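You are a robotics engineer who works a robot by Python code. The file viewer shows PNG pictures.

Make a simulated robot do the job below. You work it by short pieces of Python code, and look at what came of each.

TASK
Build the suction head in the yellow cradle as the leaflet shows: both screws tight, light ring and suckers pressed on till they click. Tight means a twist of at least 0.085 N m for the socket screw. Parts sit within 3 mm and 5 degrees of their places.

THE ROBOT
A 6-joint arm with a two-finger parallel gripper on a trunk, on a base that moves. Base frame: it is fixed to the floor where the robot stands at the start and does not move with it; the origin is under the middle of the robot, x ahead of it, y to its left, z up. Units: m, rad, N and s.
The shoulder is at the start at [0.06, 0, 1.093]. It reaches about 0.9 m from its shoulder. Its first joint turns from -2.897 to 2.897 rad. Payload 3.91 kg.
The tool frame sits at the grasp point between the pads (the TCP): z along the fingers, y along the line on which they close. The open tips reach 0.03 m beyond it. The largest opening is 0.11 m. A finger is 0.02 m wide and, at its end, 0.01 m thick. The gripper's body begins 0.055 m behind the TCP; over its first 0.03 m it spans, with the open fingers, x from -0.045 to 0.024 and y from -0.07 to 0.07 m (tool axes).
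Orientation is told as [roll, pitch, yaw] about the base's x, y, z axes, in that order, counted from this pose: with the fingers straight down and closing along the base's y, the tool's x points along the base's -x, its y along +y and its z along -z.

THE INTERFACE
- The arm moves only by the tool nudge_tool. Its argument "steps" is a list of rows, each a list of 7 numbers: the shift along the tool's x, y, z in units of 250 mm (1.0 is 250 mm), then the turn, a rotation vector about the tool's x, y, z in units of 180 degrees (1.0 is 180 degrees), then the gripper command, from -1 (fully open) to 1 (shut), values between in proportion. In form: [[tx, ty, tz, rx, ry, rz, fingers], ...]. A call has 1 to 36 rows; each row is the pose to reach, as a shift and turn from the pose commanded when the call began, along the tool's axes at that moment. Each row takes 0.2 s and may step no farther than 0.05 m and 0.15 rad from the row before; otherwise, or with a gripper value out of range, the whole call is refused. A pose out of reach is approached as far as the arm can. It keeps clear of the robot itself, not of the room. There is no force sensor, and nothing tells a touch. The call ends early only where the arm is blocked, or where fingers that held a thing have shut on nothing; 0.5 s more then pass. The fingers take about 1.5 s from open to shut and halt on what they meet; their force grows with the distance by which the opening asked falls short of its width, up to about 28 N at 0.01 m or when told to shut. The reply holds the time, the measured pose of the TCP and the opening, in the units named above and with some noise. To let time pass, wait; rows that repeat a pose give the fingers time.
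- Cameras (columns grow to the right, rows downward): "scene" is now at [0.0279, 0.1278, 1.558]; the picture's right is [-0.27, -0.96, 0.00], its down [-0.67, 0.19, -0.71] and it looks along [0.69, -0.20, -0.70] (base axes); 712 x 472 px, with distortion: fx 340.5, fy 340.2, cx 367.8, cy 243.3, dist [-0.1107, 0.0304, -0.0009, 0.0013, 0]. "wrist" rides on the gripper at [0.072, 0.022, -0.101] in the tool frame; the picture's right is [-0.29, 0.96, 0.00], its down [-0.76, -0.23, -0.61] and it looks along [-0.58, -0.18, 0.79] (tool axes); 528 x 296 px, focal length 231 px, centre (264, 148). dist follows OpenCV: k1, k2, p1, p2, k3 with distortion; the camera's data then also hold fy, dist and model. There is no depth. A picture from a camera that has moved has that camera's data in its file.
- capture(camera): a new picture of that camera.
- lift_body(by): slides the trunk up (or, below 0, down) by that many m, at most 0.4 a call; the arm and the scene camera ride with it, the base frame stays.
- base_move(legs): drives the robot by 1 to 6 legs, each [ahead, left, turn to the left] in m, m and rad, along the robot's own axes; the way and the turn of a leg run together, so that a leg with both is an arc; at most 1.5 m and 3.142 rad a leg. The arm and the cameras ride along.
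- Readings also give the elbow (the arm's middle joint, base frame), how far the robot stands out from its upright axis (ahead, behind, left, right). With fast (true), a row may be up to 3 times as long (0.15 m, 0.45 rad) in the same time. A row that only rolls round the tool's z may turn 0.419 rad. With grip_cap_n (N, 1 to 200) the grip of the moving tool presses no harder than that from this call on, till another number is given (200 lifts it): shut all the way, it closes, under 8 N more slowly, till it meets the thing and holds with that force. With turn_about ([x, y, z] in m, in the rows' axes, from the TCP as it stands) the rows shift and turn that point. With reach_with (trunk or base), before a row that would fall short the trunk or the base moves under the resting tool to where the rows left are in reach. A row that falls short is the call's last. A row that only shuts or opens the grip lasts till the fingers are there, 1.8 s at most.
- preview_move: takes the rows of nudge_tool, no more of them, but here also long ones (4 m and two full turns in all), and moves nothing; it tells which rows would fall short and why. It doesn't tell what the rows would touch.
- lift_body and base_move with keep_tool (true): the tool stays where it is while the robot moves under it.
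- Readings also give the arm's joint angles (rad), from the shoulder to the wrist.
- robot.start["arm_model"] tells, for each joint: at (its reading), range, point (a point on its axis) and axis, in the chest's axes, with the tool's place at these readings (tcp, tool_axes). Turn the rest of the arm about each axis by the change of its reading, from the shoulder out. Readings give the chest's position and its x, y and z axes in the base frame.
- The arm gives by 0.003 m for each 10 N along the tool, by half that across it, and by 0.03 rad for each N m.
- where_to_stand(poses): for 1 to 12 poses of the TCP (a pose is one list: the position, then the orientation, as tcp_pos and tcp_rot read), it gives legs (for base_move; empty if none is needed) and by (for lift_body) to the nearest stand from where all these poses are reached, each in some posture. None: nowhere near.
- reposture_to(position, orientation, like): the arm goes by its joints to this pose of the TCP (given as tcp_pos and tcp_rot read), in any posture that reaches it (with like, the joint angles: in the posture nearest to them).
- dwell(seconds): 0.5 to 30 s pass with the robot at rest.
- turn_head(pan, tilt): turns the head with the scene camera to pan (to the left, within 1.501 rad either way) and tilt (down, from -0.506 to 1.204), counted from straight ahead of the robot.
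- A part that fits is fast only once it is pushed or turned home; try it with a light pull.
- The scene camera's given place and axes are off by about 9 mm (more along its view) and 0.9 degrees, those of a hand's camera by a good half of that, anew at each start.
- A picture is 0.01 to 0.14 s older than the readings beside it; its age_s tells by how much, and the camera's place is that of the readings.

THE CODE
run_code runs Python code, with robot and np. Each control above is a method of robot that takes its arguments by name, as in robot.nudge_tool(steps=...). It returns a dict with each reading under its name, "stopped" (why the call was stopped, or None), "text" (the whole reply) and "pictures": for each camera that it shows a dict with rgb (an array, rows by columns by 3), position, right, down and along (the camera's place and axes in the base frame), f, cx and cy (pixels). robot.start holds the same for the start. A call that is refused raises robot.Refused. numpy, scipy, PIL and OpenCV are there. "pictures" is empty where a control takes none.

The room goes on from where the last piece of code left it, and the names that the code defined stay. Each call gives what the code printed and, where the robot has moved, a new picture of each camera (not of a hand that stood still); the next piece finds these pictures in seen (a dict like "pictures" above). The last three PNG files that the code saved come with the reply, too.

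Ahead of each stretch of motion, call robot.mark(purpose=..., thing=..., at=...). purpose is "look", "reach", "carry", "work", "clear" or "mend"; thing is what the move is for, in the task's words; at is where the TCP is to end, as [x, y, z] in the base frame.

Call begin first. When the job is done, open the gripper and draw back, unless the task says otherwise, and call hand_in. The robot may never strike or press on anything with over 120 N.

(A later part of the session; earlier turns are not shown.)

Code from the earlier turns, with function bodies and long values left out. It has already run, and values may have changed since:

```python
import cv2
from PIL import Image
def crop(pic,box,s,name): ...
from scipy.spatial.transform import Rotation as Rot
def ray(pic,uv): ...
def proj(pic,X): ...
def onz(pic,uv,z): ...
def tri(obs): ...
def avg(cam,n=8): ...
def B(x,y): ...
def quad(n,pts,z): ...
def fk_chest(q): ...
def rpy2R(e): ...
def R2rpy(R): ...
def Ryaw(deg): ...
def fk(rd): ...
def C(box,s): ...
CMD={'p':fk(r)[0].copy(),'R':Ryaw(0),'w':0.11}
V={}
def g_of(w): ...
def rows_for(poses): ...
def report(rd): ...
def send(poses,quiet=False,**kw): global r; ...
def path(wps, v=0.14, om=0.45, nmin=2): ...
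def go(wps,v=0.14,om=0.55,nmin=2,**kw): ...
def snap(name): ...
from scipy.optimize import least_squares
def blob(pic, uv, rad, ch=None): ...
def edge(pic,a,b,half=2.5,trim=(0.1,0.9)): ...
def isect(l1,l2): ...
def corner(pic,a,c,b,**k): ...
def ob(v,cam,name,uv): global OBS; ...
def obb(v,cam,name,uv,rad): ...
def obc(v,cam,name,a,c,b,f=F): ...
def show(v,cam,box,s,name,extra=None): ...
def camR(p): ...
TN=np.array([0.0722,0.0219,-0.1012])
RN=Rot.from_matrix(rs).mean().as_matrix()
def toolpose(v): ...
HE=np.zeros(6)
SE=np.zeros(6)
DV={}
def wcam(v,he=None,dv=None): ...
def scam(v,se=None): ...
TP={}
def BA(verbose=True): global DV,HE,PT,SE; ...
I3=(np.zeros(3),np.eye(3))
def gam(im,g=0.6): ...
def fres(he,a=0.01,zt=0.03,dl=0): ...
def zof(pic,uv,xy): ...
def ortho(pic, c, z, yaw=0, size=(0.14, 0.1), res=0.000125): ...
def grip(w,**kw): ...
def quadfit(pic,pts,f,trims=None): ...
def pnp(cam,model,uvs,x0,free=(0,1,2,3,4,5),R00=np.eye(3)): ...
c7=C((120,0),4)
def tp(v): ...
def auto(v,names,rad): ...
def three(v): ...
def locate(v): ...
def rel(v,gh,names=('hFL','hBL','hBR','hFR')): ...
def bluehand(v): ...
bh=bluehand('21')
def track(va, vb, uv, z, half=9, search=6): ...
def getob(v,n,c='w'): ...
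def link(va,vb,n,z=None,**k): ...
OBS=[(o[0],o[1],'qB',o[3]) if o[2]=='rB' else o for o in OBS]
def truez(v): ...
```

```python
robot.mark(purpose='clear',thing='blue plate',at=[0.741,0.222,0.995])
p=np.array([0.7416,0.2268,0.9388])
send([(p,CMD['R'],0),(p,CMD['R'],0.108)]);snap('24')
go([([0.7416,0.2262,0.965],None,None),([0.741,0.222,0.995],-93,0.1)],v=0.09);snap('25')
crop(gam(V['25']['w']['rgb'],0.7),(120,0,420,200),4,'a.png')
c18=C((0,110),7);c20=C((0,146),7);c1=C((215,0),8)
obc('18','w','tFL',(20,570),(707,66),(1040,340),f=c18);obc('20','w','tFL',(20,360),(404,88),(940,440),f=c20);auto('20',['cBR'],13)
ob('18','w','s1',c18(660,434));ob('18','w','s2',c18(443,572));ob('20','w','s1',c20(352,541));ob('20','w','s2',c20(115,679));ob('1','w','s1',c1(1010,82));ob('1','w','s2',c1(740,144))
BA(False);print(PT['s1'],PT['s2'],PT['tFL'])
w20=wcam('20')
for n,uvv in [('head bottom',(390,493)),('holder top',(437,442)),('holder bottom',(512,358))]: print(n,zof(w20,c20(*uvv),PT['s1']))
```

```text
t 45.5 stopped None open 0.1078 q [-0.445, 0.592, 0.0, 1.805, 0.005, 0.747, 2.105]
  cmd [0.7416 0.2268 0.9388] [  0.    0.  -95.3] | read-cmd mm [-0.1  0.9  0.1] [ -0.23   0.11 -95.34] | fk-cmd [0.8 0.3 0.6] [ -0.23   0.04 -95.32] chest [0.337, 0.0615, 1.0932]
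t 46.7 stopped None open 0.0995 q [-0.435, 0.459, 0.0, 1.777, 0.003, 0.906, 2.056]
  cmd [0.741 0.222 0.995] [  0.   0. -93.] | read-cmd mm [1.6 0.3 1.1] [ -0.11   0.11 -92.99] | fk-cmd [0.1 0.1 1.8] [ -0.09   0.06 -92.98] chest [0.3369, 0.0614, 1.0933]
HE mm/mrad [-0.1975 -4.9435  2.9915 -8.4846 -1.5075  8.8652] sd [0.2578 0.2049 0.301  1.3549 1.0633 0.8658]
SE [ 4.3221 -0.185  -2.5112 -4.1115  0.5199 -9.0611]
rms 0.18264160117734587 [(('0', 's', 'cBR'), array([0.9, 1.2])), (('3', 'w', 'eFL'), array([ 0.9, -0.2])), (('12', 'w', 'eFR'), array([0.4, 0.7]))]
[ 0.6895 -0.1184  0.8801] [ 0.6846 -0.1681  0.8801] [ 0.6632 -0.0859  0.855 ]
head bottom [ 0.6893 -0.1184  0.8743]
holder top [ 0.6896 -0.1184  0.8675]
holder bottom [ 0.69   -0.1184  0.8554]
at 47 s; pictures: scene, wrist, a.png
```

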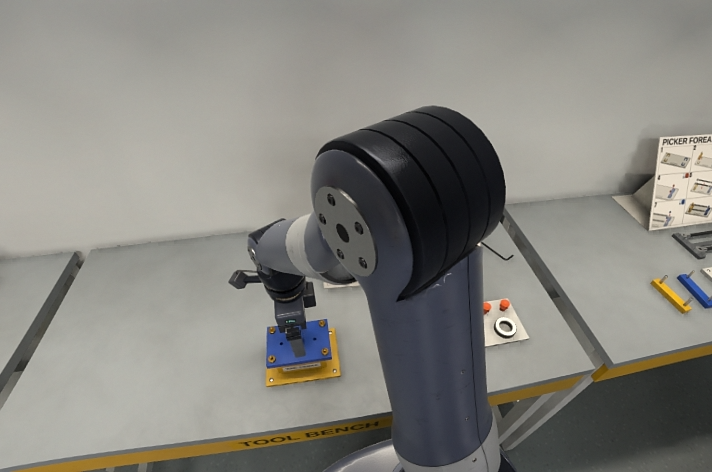

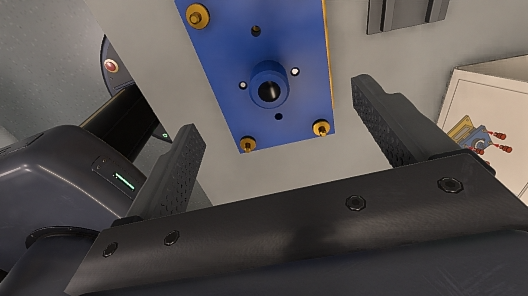

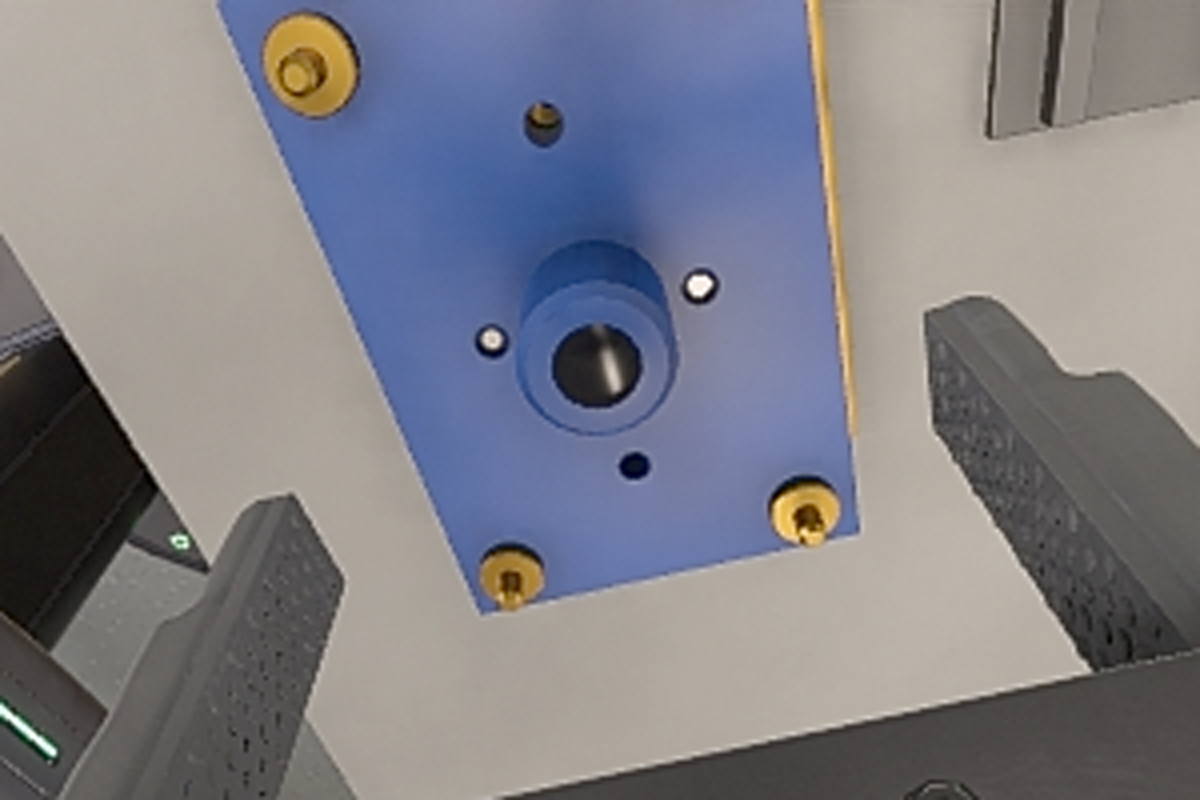

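```python
for n,p,rad in [('mL',(544,124),8),('mR',(634,466),6),('mB',(700,286),7.5),('mF',(492,341),7)][:2]: obb('25','w',n,c7(*p),rad)
ob('25','w','mB',c7(700,286));ob('25','w','mF',c7(492,341));ob('25','w','mL',c7(544,124))
obc('25','w','mFR',(220,10),(481,615),(859,532),f=c7);obc('25','w','mBR',(481,615),(859,532),(808,10),f=c7)
p=V['24']['w'];ob('24','w','mL',blob(p,c7(530,267),10));obc('24','w','mFL',(410,5),(80,137),(285,490),f=c7);auto('24',['cFL'],10)
for v in('24','25'):
    for n in('rA','qB','lA'): link('15',v,n)
BA(False)
for n in PT:
    if n[0]=='m': print(n,PT[n])
print(PT['hL'],PT['hR'],PT['hC'])
mc=(PT['mL']+PT['mR'])/2
w24=wcam('24');w25=wcam('25')
print('boss top',zof(w25,c7(597,366),mc),zof(wcam(I3),c7(611,586),bh))
def circ(c,rad,z,n=60):
    a=np.linspace(0,2*np.pi,n);return np.c_[c[0]+rad*np.cos(a),c[1]+rad*np.sin(a),np.full(n,z)]
def overlay(cam,rgb,curves,box,s,name,g=0.7):
    x0,y0,x1,y1=box;c=cv2.resize(gam(rgb[y0:y1,x0:x1],g),None,fx=s,fy=s,interpolation=cv2.INTER_CUBIC)
    for k in curves:
        uv=(proj(cam,k)-[x0,y0]+0.5)*s-0.5;cv2.polylines(c,[np.round(uv*16).astype(np.int32)],False,(255,0,0),1,cv2.LINE_AA,4)
    Image.fromarray(c).save(name)
zp=bh[2]
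overlay(wcam(I3),V['21']['w']['rgb'],[circ(bh,0.015,zp),circ(bh,0.015,zp-0.018),circ(bh,0.013,zp-0.02)]+[circ(bh[:2]+[sx*0.055,sy*0.035],rr,zp-h) for sx in(1,-1) for sy in(1,-1) for rr,h in((0.008,0.003),(0.003,0.012))],(130,0,370,210),5,'a.png')
w=V['25']['rd']['opening']/2
cur=[np.array([[0.01,w+t,0.03],[0.01,w+t,-0.03]]) for t in(0,0.005,0.01,0.015,0.02)]+[np.array([[0.01,w,z],[0.01,w+0.02,z]]) for z in(0.03,0.02,0.01,0,-0.01,-0.02)]
cur+=[k*[1,-1,1] for k in cur]
overlay(wcam(I3),V['25']['w']['rgb'],cur,(120,50,470,230),4,'b.png')
```

```text
HE mm/mrad [-0.1844 -4.9318  2.9907 -8.5625 -1.517   8.869 ] sd [0.256  0.2046 0.3008 1.342  1.0579 0.8642]
SE [ 4.2567 -0.2449 -2.5873 -4.1739  0.5808 -9.0836]
rms 0.1776693903953973 [(('0', 's', 'cBR'), array([0.9, 1.2])), (('3', 'w', 'eFL'), array([ 0.9, -0.2])), (('12', 'w', 'eFR'), array([0.4, 0.7]))]
mB [0.7632 0.2276 0.9243]
mBR [0.7815 0.1617 0.9243]
mF [0.7227 0.2312 0.9243]
mFL [0.7054 0.2972 0.9243]
mFR [0.6927 0.1694 0.9243]
mL [0.746  0.2631 0.9243]
mR [0.7398 0.1955 0.9243]
[0.7457 0.2626 0.9042] [0.739  0.1931 0.9042] [0.7423 0.2278 0.9042]
boss top [0.7429 0.2293 0.9475] [-0.     -0.0003 -0.0021]
at 47 s; pictures: a.png, b.png
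```

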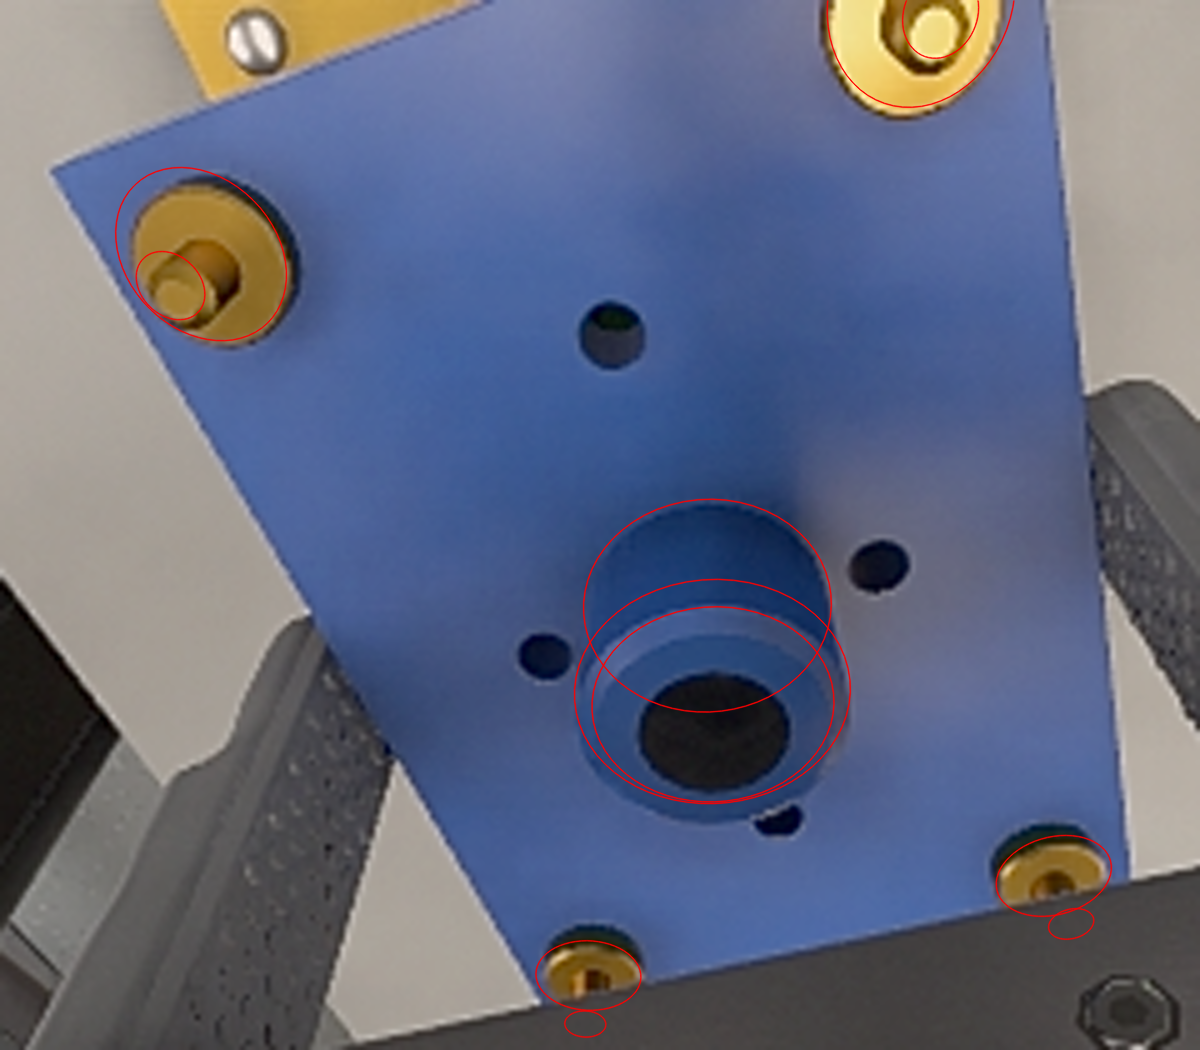

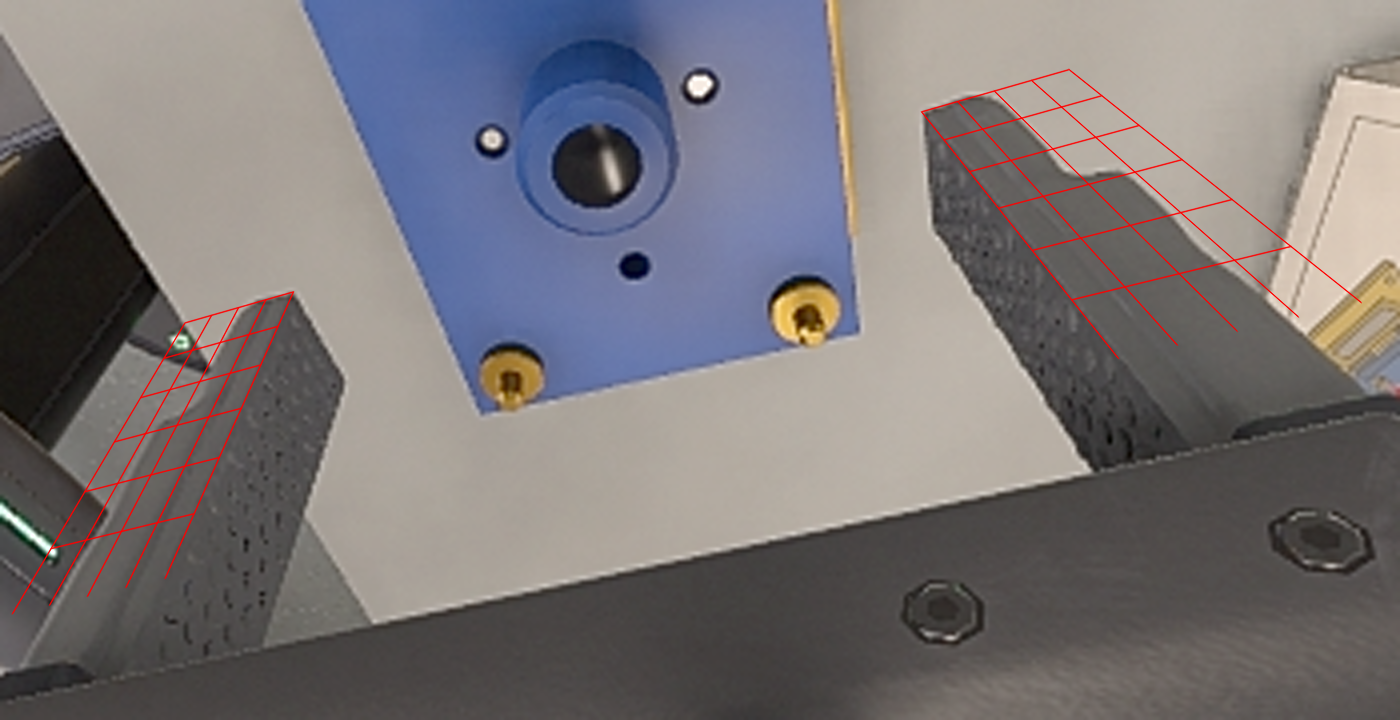

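```python
OBS=[o for o in OBS if o[2][0]!='m' or o[0]=='25']
ns=['mL','mR','mB','mF','mFR','mBR'];MM=[[0,.035,0],[0,-.035,0],[.021,0,0],[-.021,0,0],[-.046,-.066,0],[.046,-.066,0]]
mp=pnp(wcam('25'),MM,[getob('25',n) for n in ns],[0.742,0.228,0.918,0,0,-0.09],free=(0,1,2,5))
MOBS=[o for o in OBS if o[2][0]=='m'];OBS=[o for o in OBS if o[2][0]!='m']
robot.mark(purpose='reach',thing='first screw',at=[0.6895,-0.1184,0.905])
go([([0.715,0.05,0.995],-25,0.06),([0.691,-0.105,0.965],36,0.03),([0.6893,-0.1184,0.93],45,0.026)],om=0.62);snap('26');three('26')
crop(gam(V['26']['w']['rgb'],0.7),(120,0,420,200),4,'a.png')
```

```text
pnp pos [0.7423 0.2273 0.919 ] rot deg [ 0.    0.   -5.18] res [-0.1  0.   0.  -0.1  0.1  0.1 -0.   0.1 -0.1 -0.1  0.1  0. ]
t 51.8 stopped None open 0.0257 q [0.545, 0.543, 0.0, 1.939, -0.002, 0.663, -1.328]
  cmd [ 0.6893 -0.1184  0.93  ] [ 0.  0. 45.] | read-cmd mm [ 1.4 -0.1  0.9] [ 0.23  0.11 44.92] | fk-cmd [0.4 0.8 1. ] [ 0.18  0.13 44.95] chest [0.3362, 0.0608, 1.0927]
fk [ 0.6897 -0.1176  0.931 ] read [ 0.6907 -0.1185  0.9309] cam [ 0.6915 -0.1172  0.9312] cmd [ 0.6893 -0.1184  0.93  ] scene z 1.5579 elbow [0.5363, -0.0228, 1.4188] [-0.533, 0.057]
at 52 s; pictures: scene, wrist, a.png
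```

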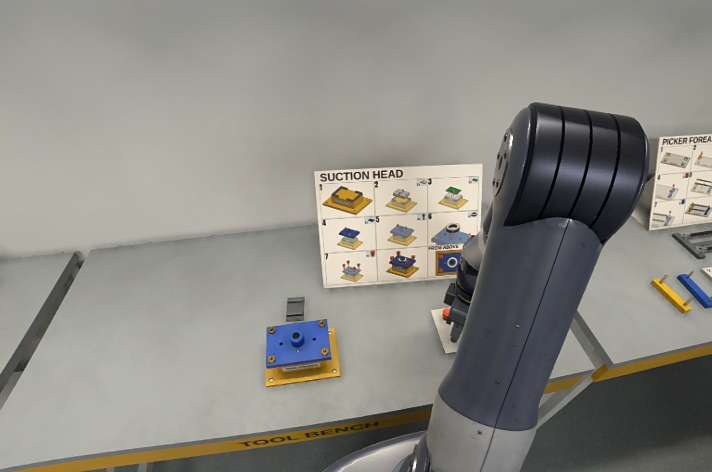

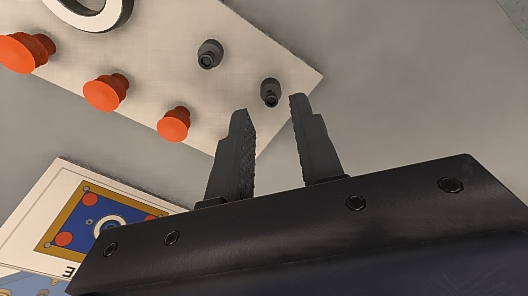

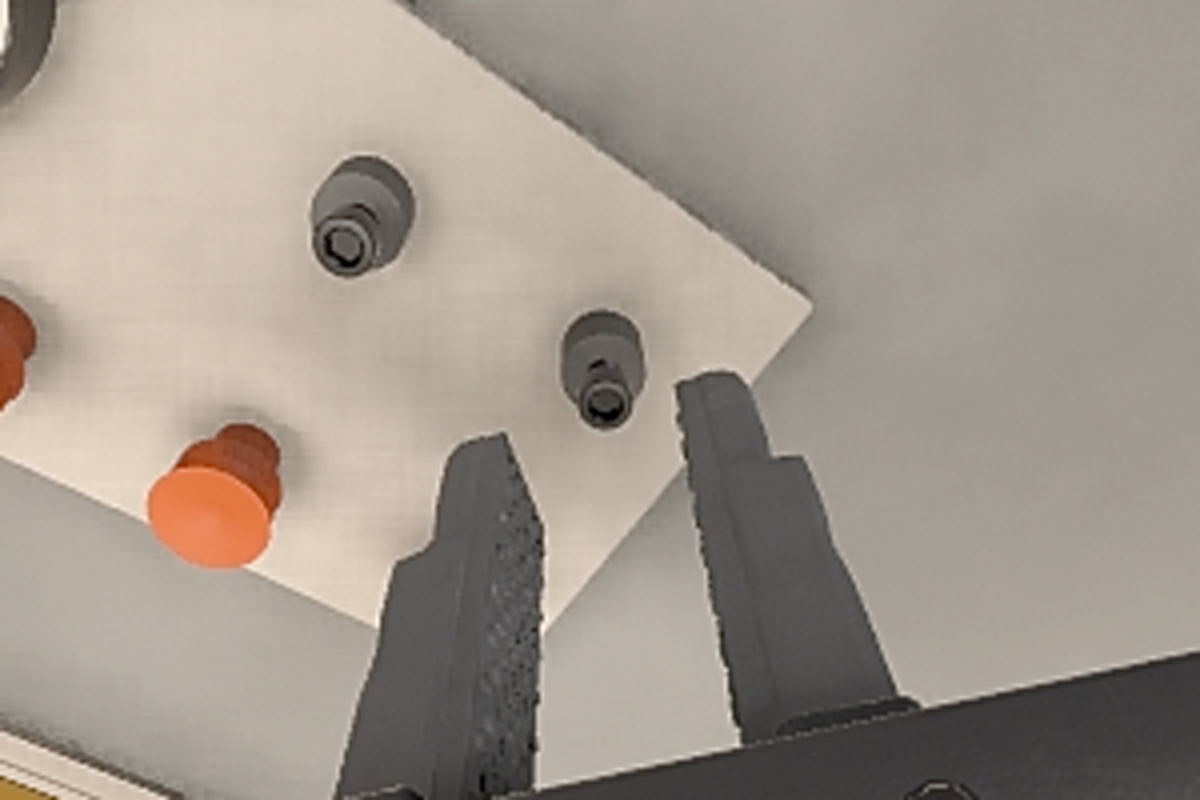

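```python
pnp(wcam('17'),[[-.028,.045,0],[.028,.045,0],[.028,-.045,0],[-.028,-.045,0]],[getob('17',n) for n in['kFL','kBL','kBR','kFR']],[0.742,0.228,0.907,0,0,-0.09],free=(0,1,2,5))
pnp(wcam('12'),[[-.045,-.028,0],[-.045,.028,0],[.045,.028,0],[.045,-.028,0]],[getob('12',n) for n in['eFR','eFL','eBL','eBR']],[0.876,0.225,0.863,0,0,-0.16],free=(0,1,2,5))
ob('26','w','s1',c7(605,404));ob('26','w','s2',c7(344,246))
obc('26','w','tFL',(410,12),(813,305),(757,380),f=c7)
BA(False);print(PT['s1'],PT['s2'],tp('26')[0],tp('26')[0]-CMD['p'])
w=wcam('26')
overlay(w,w['rgb'],[circ(PT[n],rr,z) for n in('s1','s2') for rr,z in((0.005,PT['s1'][2]),(0.0085,0.8675))],(185,30,305,120),10,'a.png')
crop(V['26']['w'],(0,150,200,296),6,'b.png')
```

```text
pnp pos [0.743  0.2272 0.9065] rot deg [ 0.    0.   -5.23] res [ 0.  -0.  -0.   0.   0.1 -0.  -0.  -0. ]
pnp pos [0.8765 0.2256 0.8636] rot deg [ 0.    0.   -9.58] res [ 0.4  0.6 -0.1 -1.  -0.   0.2 -0.4 -0.1]
HE mm/mrad [-0.0711 -4.9131  2.9385 -8.9557 -1.271   8.8119] sd [0.2489 0.2049 0.2985 1.2743 1.0222 0.8206]
SE [ 3.866   0.2229 -2.3384 -3.4864  0.7576 -9.4401]
rms 0.18068191154575916 [(('0', 's', 'cBR'), array([0.9, 1.2])), (('3', 'w', 'eFL'), array([ 0.9, -0.2])), (('12', 'w', 'eFR'), array([0.4, 0.7]))]
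[ 0.6897 -0.1178  0.8806] [ 0.6848 -0.1674  0.8806] [ 0.6902 -0.1183  0.9308] [0.0009 0.0001 0.0008]
at 52 s; pictures: a.png, b.png
```

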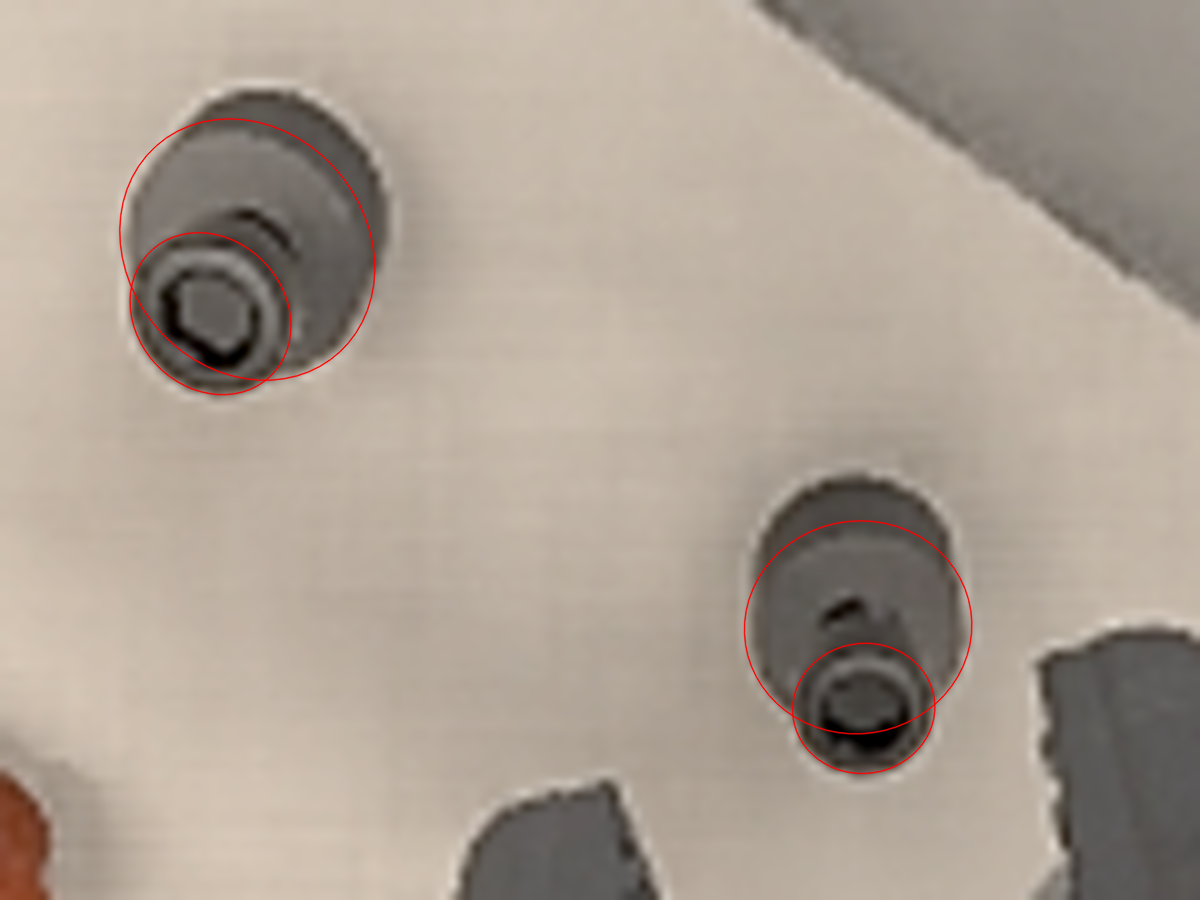

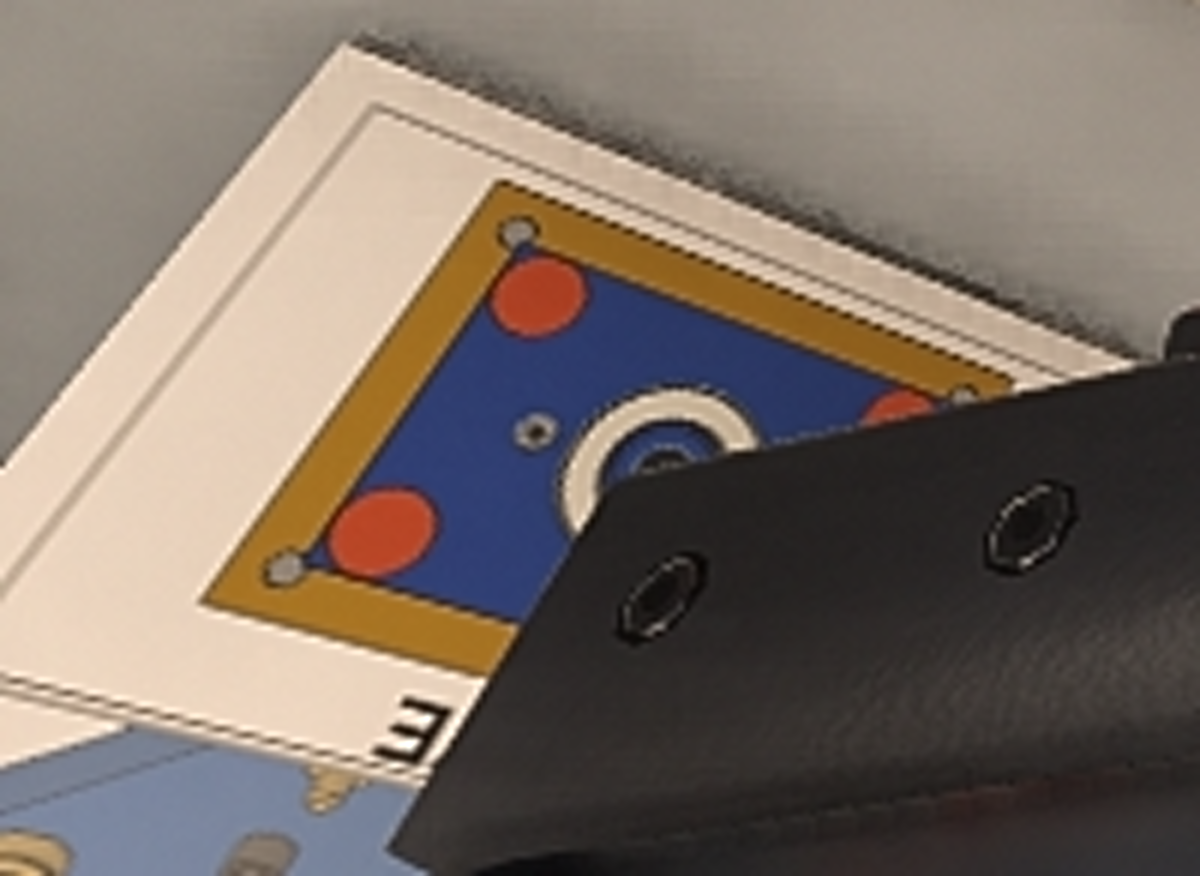

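```python
go([([0.6889,-0.1179,0.9042],45,None)],v=0.04);snap('27');three('27')
w=wcam('27')
overlay(wcam(I3),w['rgb'],[circ([0,0],0.005,tp('27')[0][2]-0.8806)],(220,70,330,160),10,'a.png')
```

```text
t 53.1 stopped None open 0.0257 q [0.545, 0.611, 0.0, 1.95, -0.002, 0.585, -1.328]
  cmd [ 0.6889 -0.1179  0.9042] [ 0.  0. 45.] | read-cmd mm [ 0.9  0.8 -0.2] [ 0.23  0.11 44.92] | fk-cmd [-0.3  1.   1.5] [ 0.23  0.13 44.96] chest [0.3362, 0.0607, 1.0927]
fk [ 0.6886 -0.1169  0.9057] read [ 0.6898 -0.1171  0.904 ] cam [ 0.6883 -0.1165  0.9049] cmd [ 0.6889 -0.1179  0.9042] scene z 1.558 elbow [0.5535, -0.0356, 1.4081] [-0.533, 0.057]
at 53 s; pictures: scene, wrist, a.png
```

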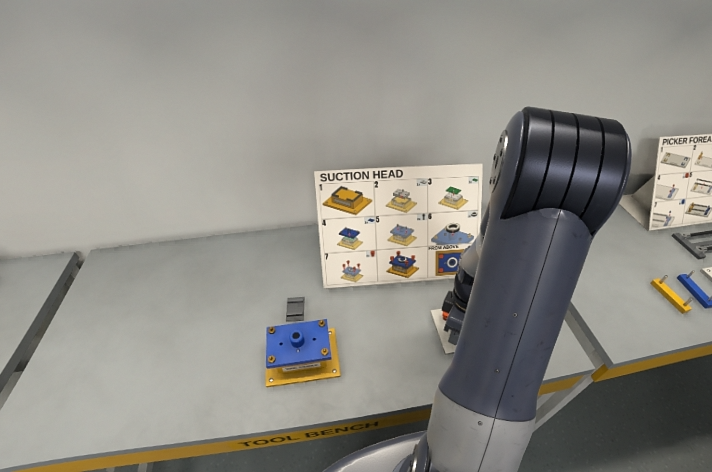

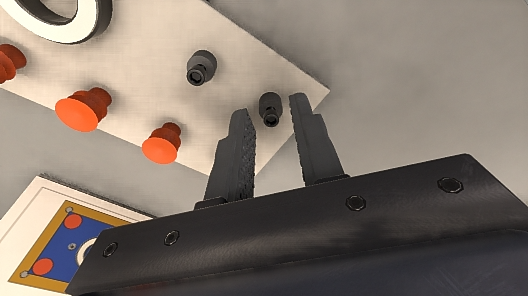

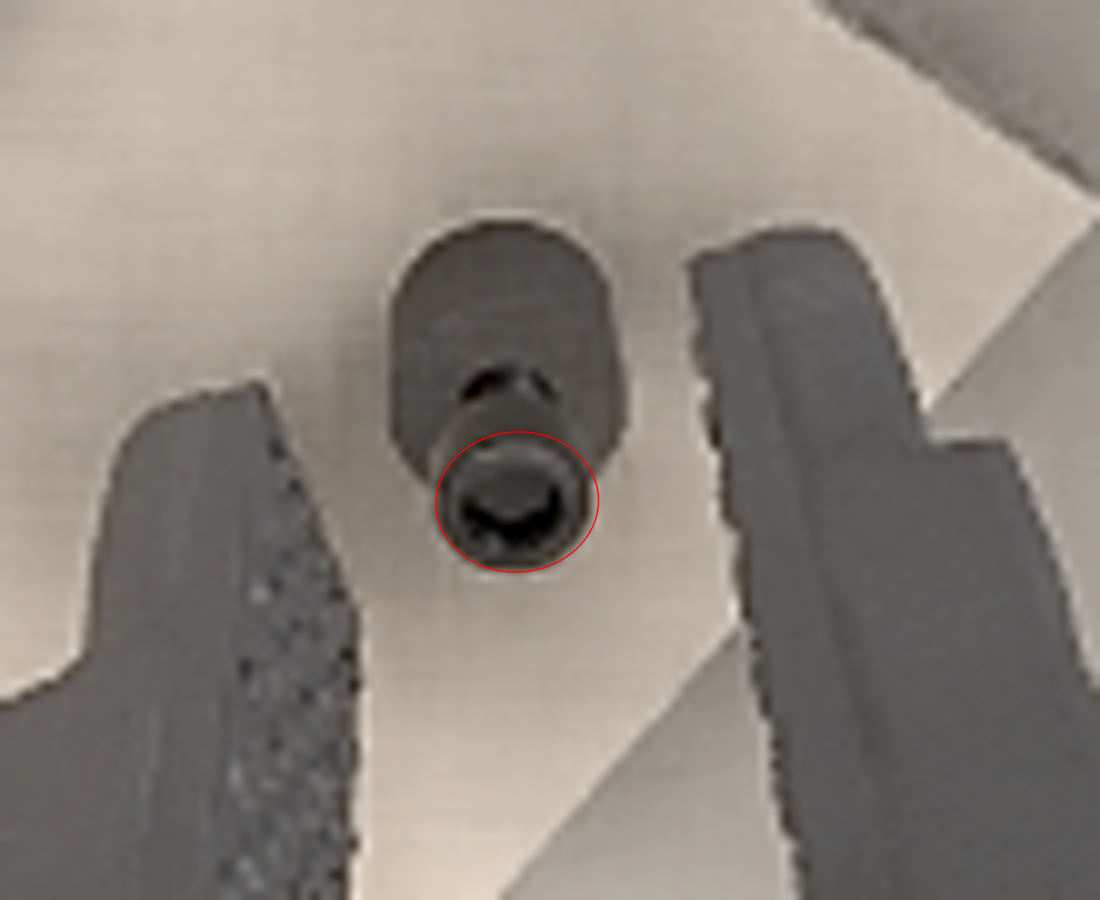

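```python
grip(0);snap('28')
robot.mark(purpose='carry',thing='first screw',at=[0.7457,0.2626,0.955])
go([([0.6889,-0.1179,0.935],45,None)],v=0.05);snap('29');three('29')
def pair(vs,box,s,name,g=0.6):
    x0,y0,x1,y1=box
    Image.fromarray(np.hstack([cv2.resize(gam(V[v]['w']['rgb'][y0:y1,x0:x1],g),None,fx=s,fy=s,interpolation=cv2.INTER_CUBIC) for v in vs])).save(name)
pair(['27','28','29'],(245,70,300,145),9,'a.png')
```

```text
t 53.8 stopped None open 0.0089 q [0.543, 0.613, 0.0, 1.948, -0.002, 0.585, -1.326]
  cmd [ 0.6889 -0.1179  0.9042] [ 0.  0. 45.] | read-cmd mm [0.2 0.4 0.7] [ 0.34  0.11 44.92] | fk-cmd [0.6 1.2 1.1] [ 0.23  0.14 44.96] chest [0.3362, 0.0607, 1.0927]
t 55.0 stopped None open 0.0089 q [0.545, 0.529, 0.0, 1.937, -0.002, 0.679, -1.328]
  cmd [ 0.6889 -0.1179  0.935 ] [ 0.  0. 45.] | read-cmd mm [-0.1  0.3  0.7] [ 0.34  0.11 44.92] | fk-cmd [0.8 0.3 1.2] [ 0.17  0.12 44.95] chest [0.3362, 0.0607, 1.0927]
fk [ 0.6897 -0.1176  0.9362] read [ 0.6888 -0.1176  0.9357] cam [ 0.6893 -0.1158  0.9363] cmd [ 0.6889 -0.1179  0.935 ] scene z 1.5579 elbow [0.5307, -0.0181, 1.4198] [-0.533, 0.057]
at 55 s; pictures: scene, wrist, a.png
```

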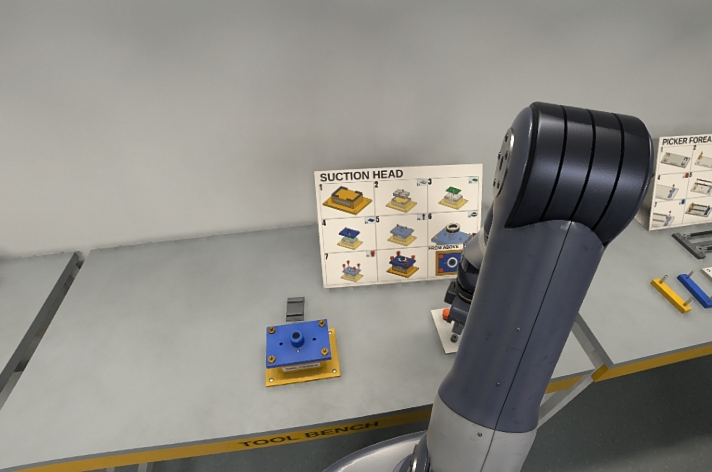

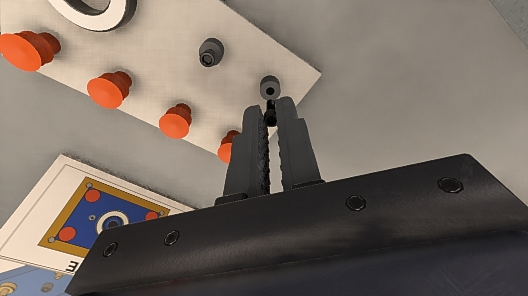

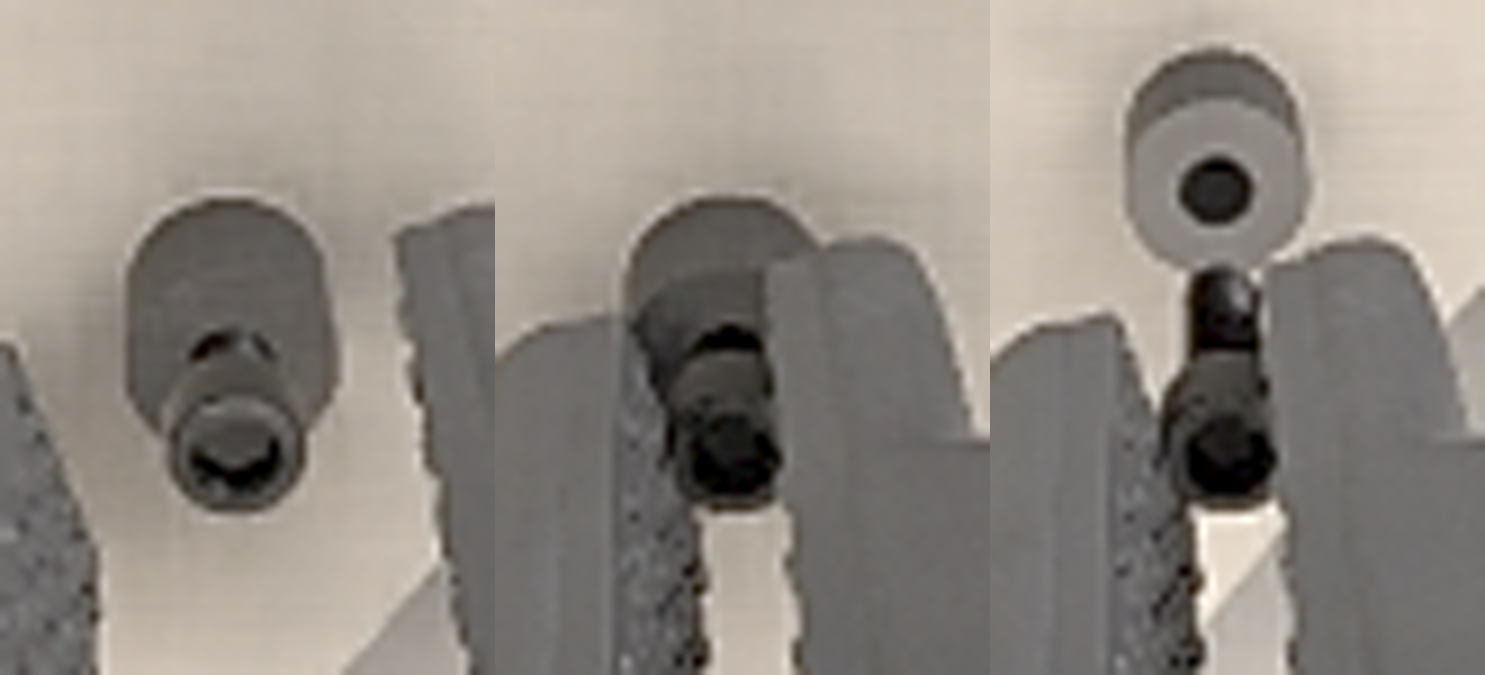

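```python
overlay(wcam(I3),V['29']['w']['rgb'],[circ([0,0],0.005,0.0245),circ([0,0],0.005,0.0305),circ([0,0],0.0028,0.0495)],(245,80,300,135),16,'b.png')
go([([0.695,-0.085,0.99],62,None),([0.72,0.09,1.025],125,None),([0.744,0.25,1.012],184,None),([0.7453,0.2622,0.977],190,None)],om=0.62);snap('30');three('30')
crop(gam(V['30']['w']['rgb'],0.7),(120,0,420,200),4,'a.png')
```

```text
t 60.6 stopped None open 0.0089 q [-0.522, 0.546, 0.0, 1.712, -0.002, 0.887, -2.787]
  cmd [0.7453 0.2622 0.977 ] [   0.    0. -170.] | read-cmd mm [-0.1 -0.5  0.6] [   0.17   -0.29 -170.23] | fk-cmd [-0.1  0.2 -0.3] [   0.2    -0.18 -170.34] chest [0.3357, 0.0616, 1.0916]
fk [0.7452 0.2624 0.9767] read [0.7452 0.2617 0.9776] cam [0.7457 0.2628 0.9783] cmd [0.7453 0.2622 0.977 ] scene z 1.5578 elbow [0.5368, 0.1415, 1.4207] [-0.533, 0.057]
at 61 s; pictures: scene, wrist, b.png, a.png
```

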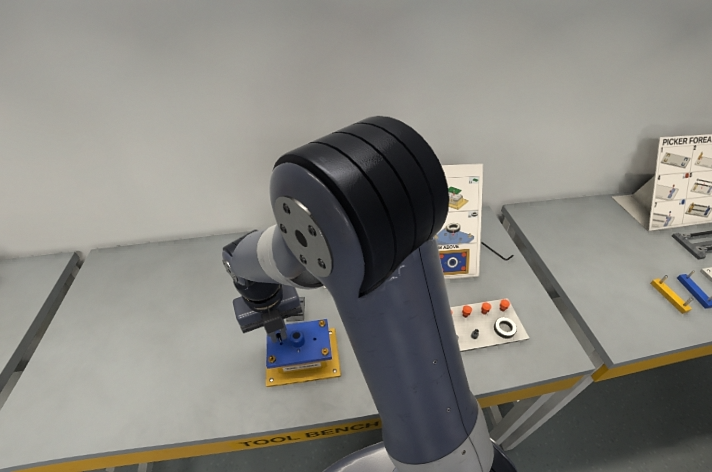

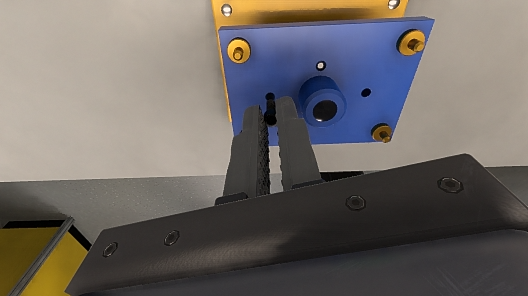

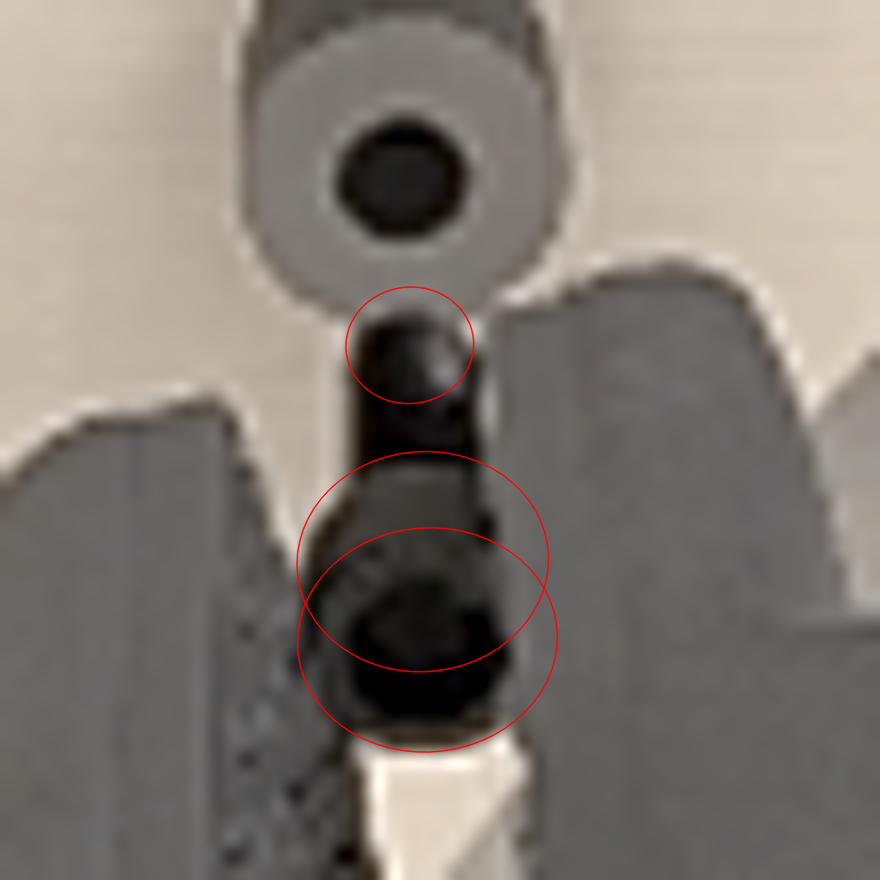

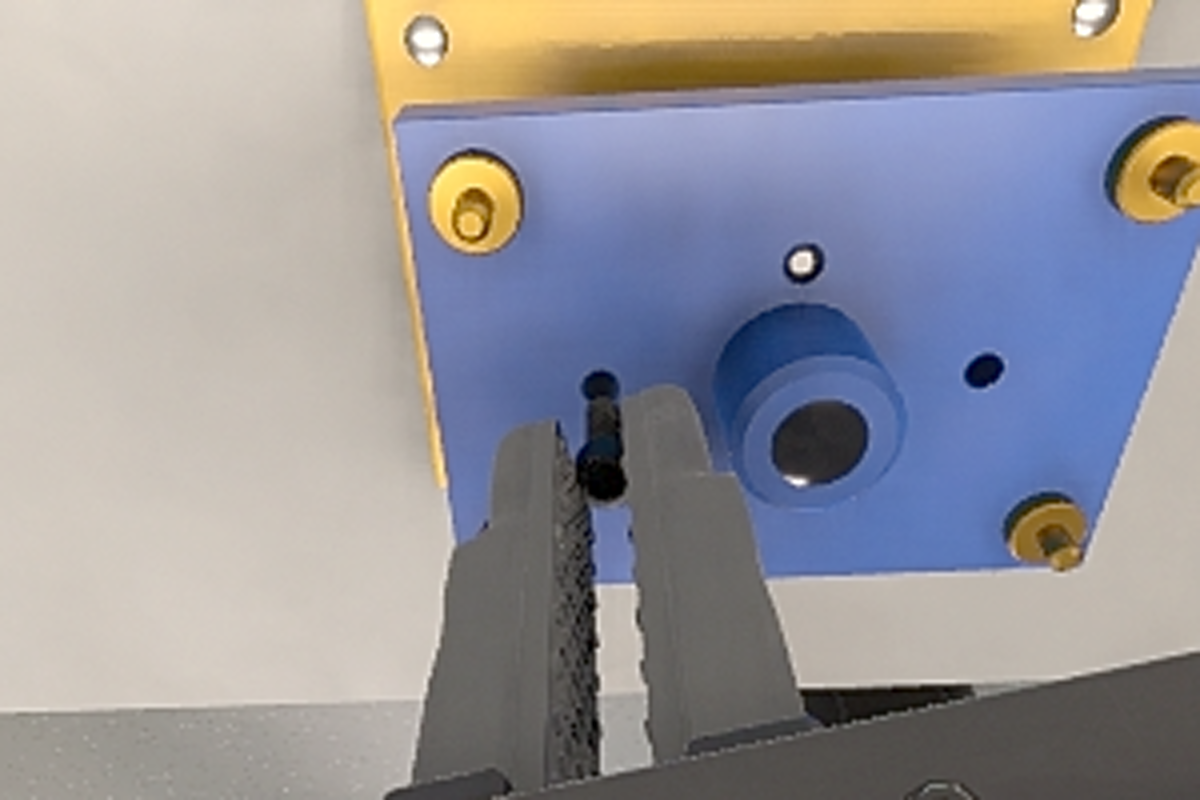

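```python
OBS+=MOBS
raw=lambda x,y:(x,y)
obb('30','w','mR',c7(984,370),7.5);ob('30','w','mB',c7(803,263));ob('30','w','mL',c7(600,387))
obc('30','w','mBL',(1190,84),(394,123),(452,530),f=c7);obc('30','w','mBR',(230,30),(434,20),(393,136),f=raw);obc('30','w','mFR',(434,20),(390.5,141),(312,144),f=raw)
auto('30',['cBL'],8)
p=V['24']['w'];ob('24','w','mL',blob(p,c7(530,267),10));obc('24','w','mFL',(410,5),(80,137),(285,490),f=c7)
BA(False)
for n in PT:
    if n[0] in 'm': print(n,PT[n])
print(PT['hL'],PT['hR']);p=locate('30');R=tp('30')[1];print('tip',p+R@[0,0,0.047],'tool-cmd',(p-CMD['p'])*1e3)
w=wcam('30');overlay(w,w['rgb'],[circ(PT['mL'],0.0034,PT['mL'][2]),circ(p+R@[0,0,0.047],0.001,PT['mL'][2])],(245,80,300,135),16,'b.png')
```

```text
HE mm/mrad [-0.0786 -4.9379  2.9439 -8.9193 -1.2293  8.7603] sd [0.2457 0.1983 0.2913 1.2474 0.9983 0.8048]
SE [ 3.8469  0.2875 -2.3749 -3.4213  0.7852 -9.5345]
rms 0.17841650532634176 [(('3', 'w', 'cBL'), array([-0.9, -0.1])), (('0', 's', 'cBR'), array([0.9, 1.2])), (('3', 'w', 'eFL'), array([ 0.9, -0.2])), (('12', 'w', 'eFR'), array([0.4, 0.7]))]
mB [0.7633 0.2265 0.9218]
mBL [0.7932 0.2885 0.9218]
mBR [0.7815 0.1597 0.9218]
mF [0.7221 0.2302 0.9218]
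mFL [0.7041 0.2973 0.9218]
mFR [0.6919 0.1677 0.9218]
mL [0.7457 0.2625 0.9218]
mR [0.7395 0.1939 0.9218]
[0.7457 0.2626 0.9043] [0.739  0.1932 0.9043]
[0.7455 0.2625 0.978 ] [ 0.1  0.1 -0.1  0.3 -0.   0.2  0.4  0.2 -0.4 -0.4  0.2  0.2 -0.2 -0.6  0.1 -0.   0.1]
tip [0.7454 0.2624 0.931 ] tool-cmd [0.2273 0.3382 0.9996]
at 61 s; pictures: b.png
```

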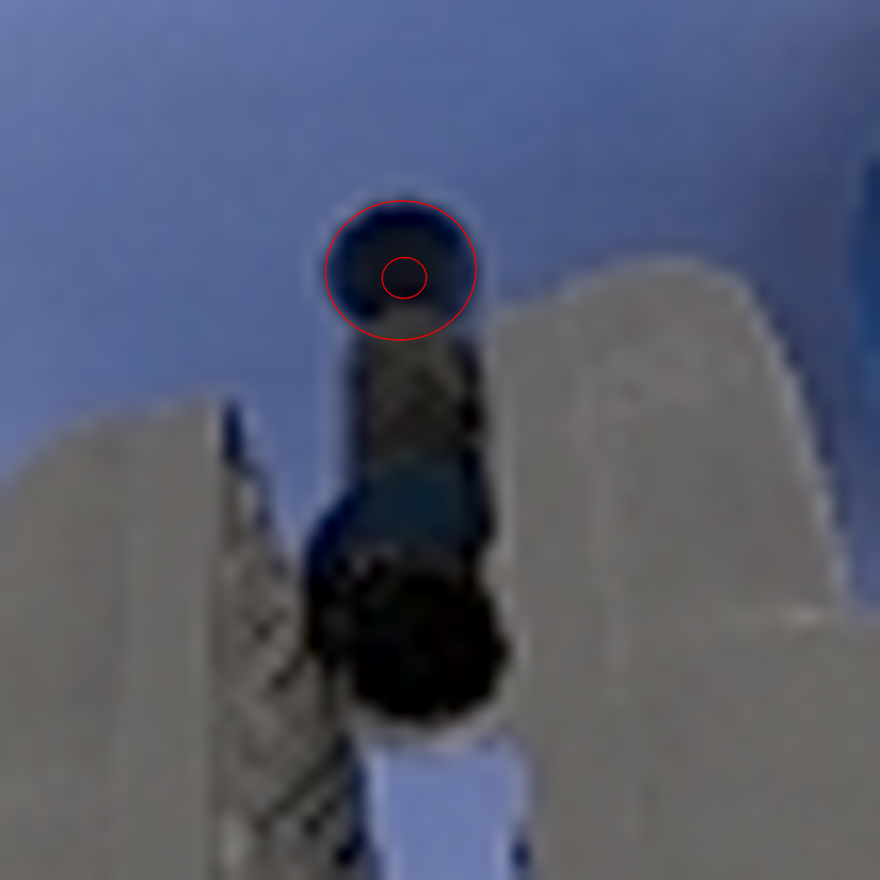

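```python
MD=dict(mL=[0,.035,0],mR=[0,-.035,0],mB=[.021,0,0],mF=[-.021,0,0],mFR=[-.046,-.066,0],mBR=[.046,-.066,0],mBL=[.046,.066,0],mFL=[-.046,.066,0])
for v in('25','30'):
    o=[o for o in OBS if o[0]==v and o[2][0]=='m'];print(v,DV[v]*1e3,[k[2] for k in o])
    pnp(wcam(v),[MD[k[2]] for k in o],[k[3] for k in o],[0.742,0.228,0.918,0,0,-0.09])
for n in('mL','mR','mB','mBR','mFR'): print(n,tri([(wcam(v),getob(v,n)) for v in('25','30')]))
print(DV['24']*1e3);three('24');three('25')
```

```text
25 [-0.1613 -0.2966 -0.0274  0.0096 -0.0891 -0.091 ] ['mR', 'mB', 'mF', 'mL', 'mFR', 'mBR']
pnp pos [0.7423 0.2271 0.9185] rot deg [-0.33  0.21 -5.16] res [ 0.  -0.1  0.   0.   0.1  0.  -0.   0.  -0.1  0.   0.   0. ]
30 [ 0.1092  0.1794  0.3326 -0.0068  0.0035  0.1252] ['mR', 'mB', 'mL', 'mBL', 'mBR', 'mFR']
pnp pos [0.7409 0.2276 0.9182] rot deg [-0.4  -0.21 -5.09] res [-0.2  0.1 -0.   0.3  0.1 -0.1  0.1 -0.   0.1 -0.3 -0.1  0.1]
mL (array([0.7457, 0.2625, 0.9216]), [7.963603979556807e-05, 7.963603979557913e-05])
mR (array([0.7395, 0.1939, 0.9217]), [4.188727902208138e-05, 4.188727902219609e-05])
mB (array([0.7632, 0.2264, 0.9214]), [1.622422719140607e-05, 1.6224227191357025e-05])
mBR (array([0.7817, 0.1603, 0.9227]), [5.245225518329071e-05, 5.245225518323056e-05])
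mFR (array([0.6917, 0.1675, 0.9215]), [0.0001362543486020837, 0.00013625434860223848])
[ 0.4802 -0.3627  0.1022 -0.2306 -0.1562 -0.0435]
fk [0.7424 0.2271 0.9394] read [0.7415 0.2277 0.9389] cam [0.7422 0.2274 0.9393] cmd [0.7416 0.2268 0.9388] scene z 1.5578 elbow [0.5576, 0.1381, 1.4123] [-0.533, 0.057]
fk [0.7411 0.2221 0.9968] read [0.7426 0.2223 0.9961] cam [0.7407 0.2212 0.9964] cmd [0.741 0.222 0.995] scene z 1.5578 elbow [0.5159, 0.1167, 1.4323] [-0.533, 0.057]
at 61 s; pictures: none, as the robot has not moved
```

```python
def BA2(sig_p=0.0004,sig_r=0.0007,sig_f=0.0001,sig_foc=0.01,verbose=True):
    wv=sorted({o[0] for o in OBS if o[1]=='w'})
    for v in wv: TP[v]=toolpose(v)
    names=sorted({o[2] for o in OBS});groups=sorted({n[0] for n in names})
    z0={g:[PT[n][2] for n in names if n[0]==g and n in PT][0] for g in groups}
    x0=[*HE,*SE,*np.zeros(6*len(wv))]+[z0[g] for g in groups]
    for n in names: x0+=list(PT[n][:2])
    x0+=[0,0,0,0]
    def unpack(x):
        k=12+6*len(wv);z=dict(zip(groups,x[k:k+len(groups)]));k+=len(groups)
        return x[:6],x[6:12],{v:x[12+6*i:18+6*i] for i,v in enumerate(wv)},{n:np.r_[x[k+2*i:k+2*i+2],z[n[0]]] for i,n in enumerate(names)}
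    def res(x):
        he,se,dv,pt=unpack(x);cams={};out=[]
        for v,c,n,uv in OBS:
            if (v,c) not in cams:
                cams[v,c]=wcam(v,he,dv[v]) if c=='w' else scam(v,se)
                if c=='w': cams[v,c]['f']*=1+x[-1]
            out.append((proj(cams[v,c],pt[n])[0]-uv)/((0.3 if c=='w' else 0.4)*(2 if n[0]=='c' else 1)))
        h2=he.copy();h2[:3]-=x[-4:-1]
        D=lambda a,b:np.linalg.norm(pt[a]-pt[b])
        out+=[he[:3]/0.004,he[3:]/0.007,se[:3]/0.008,se[3:]/0.012]+[np.r_[d[:3]/sig_p,d[3:]/sig_r] for d in dv.values()]+[fres(h2,0.0098)/0.7,x[-4:-2]/sig_f,[x[-2]/0.0001,x[-1]/sig_foc]]
        out.append(np.array([D('mBL','mBR')-D('bBR','bFR'),D('mBR','mFR')-D('bBR','bBL'),D('mL','mR')-D('bF','bB'),D('mL','mR')-D('hL','hR'),D('mL','mR')-D('gL','gR')])/0.00005)
        return np.concatenate(out)
    s=least_squares(res,x0,x_scale=0.001)
    he,se,dv,pt=unpack(s.x);print('cost',s.cost,'HE',he*1e3,'extra',s.x[-4:]*1e3)
    for v in('24','25','30','26','12','18'): print(v,(dv[v]*1e3).round(2))
    print(pt['mL'],pt['mR'],pt['hL'],np.linalg.norm(pt['mBL']-pt['mBR']))
    p,R=TP['30'];p=p+dv['30'][:3];R=Rot.from_rotvec(dv['30'][3:]).as_matrix()@R
    print('hole - tip',(pt['mL']-(p+R@(np.array([0,0,0.047])+s.x[-4:-1])))*1e3)
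BA2(sig_foc=0.0001);BA2(sig_f=0.003,sig_foc=0.0001)
```

```text
cost 73.71199210077675 HE [ 0.1356 -4.9016  2.9398 -9.4157 -1.2292  8.8769] extra [ 0.1228  0.0293 -0.0015 -0.0123]
24 [ 0.35 -0.23  0.03 -0.36 -0.19 -0.18]
25 [-0.4  -0.23  0.25  0.04 -0.14 -0.02]
30 [ 0.59 -0.12  0.38 -0.05 -0.02  0.3 ]
26 [-0.38 -0.45 -0.23 -0.06  0.05 -0.03]
12 [-0.39 -0.34 -0.01 -0.18  0.13  0.04]
18 [ 0.48 -0.1   0.37  0.1  -0.14  0.04]
[0.7452 0.2622 0.9195] [0.7389 0.1926 0.9195] [0.7457 0.2628 0.9043] 0.13137321528933374
hole - tip [ -0.6818   0.1717 -11.4135]
cost 66.9398112695836 HE [  0.7266  -4.7312   3.5705 -10.3243  -1.6532   9.1191] extra [ 1.0634  0.165  -0.0022 -0.0013]
24 [ 0.32 -0.3   0.01 -0.35 -0.15 -0.19]
25 [-0.37 -0.29  0.23  0.05 -0.12  0.03]
30 [0.36 0.16 0.35 0.02 0.03 0.29]
26 [-0.39 -0.31 -0.19 -0.04  0.05 -0.02]
12 [-0.   -0.16  0.   -0.14  0.06  0.07]
18 [ 0.61 -0.14  0.42  0.1  -0.16  0.03]
[0.7453 0.2625 0.9186] [0.739  0.1928 0.9186] [0.7457 0.2632 0.9036] 0.13157707646964892
hole - tip [ -1.3204   0.1903 -12.282 ]
at 61 s; pictures: none, as the robot has not moved
```

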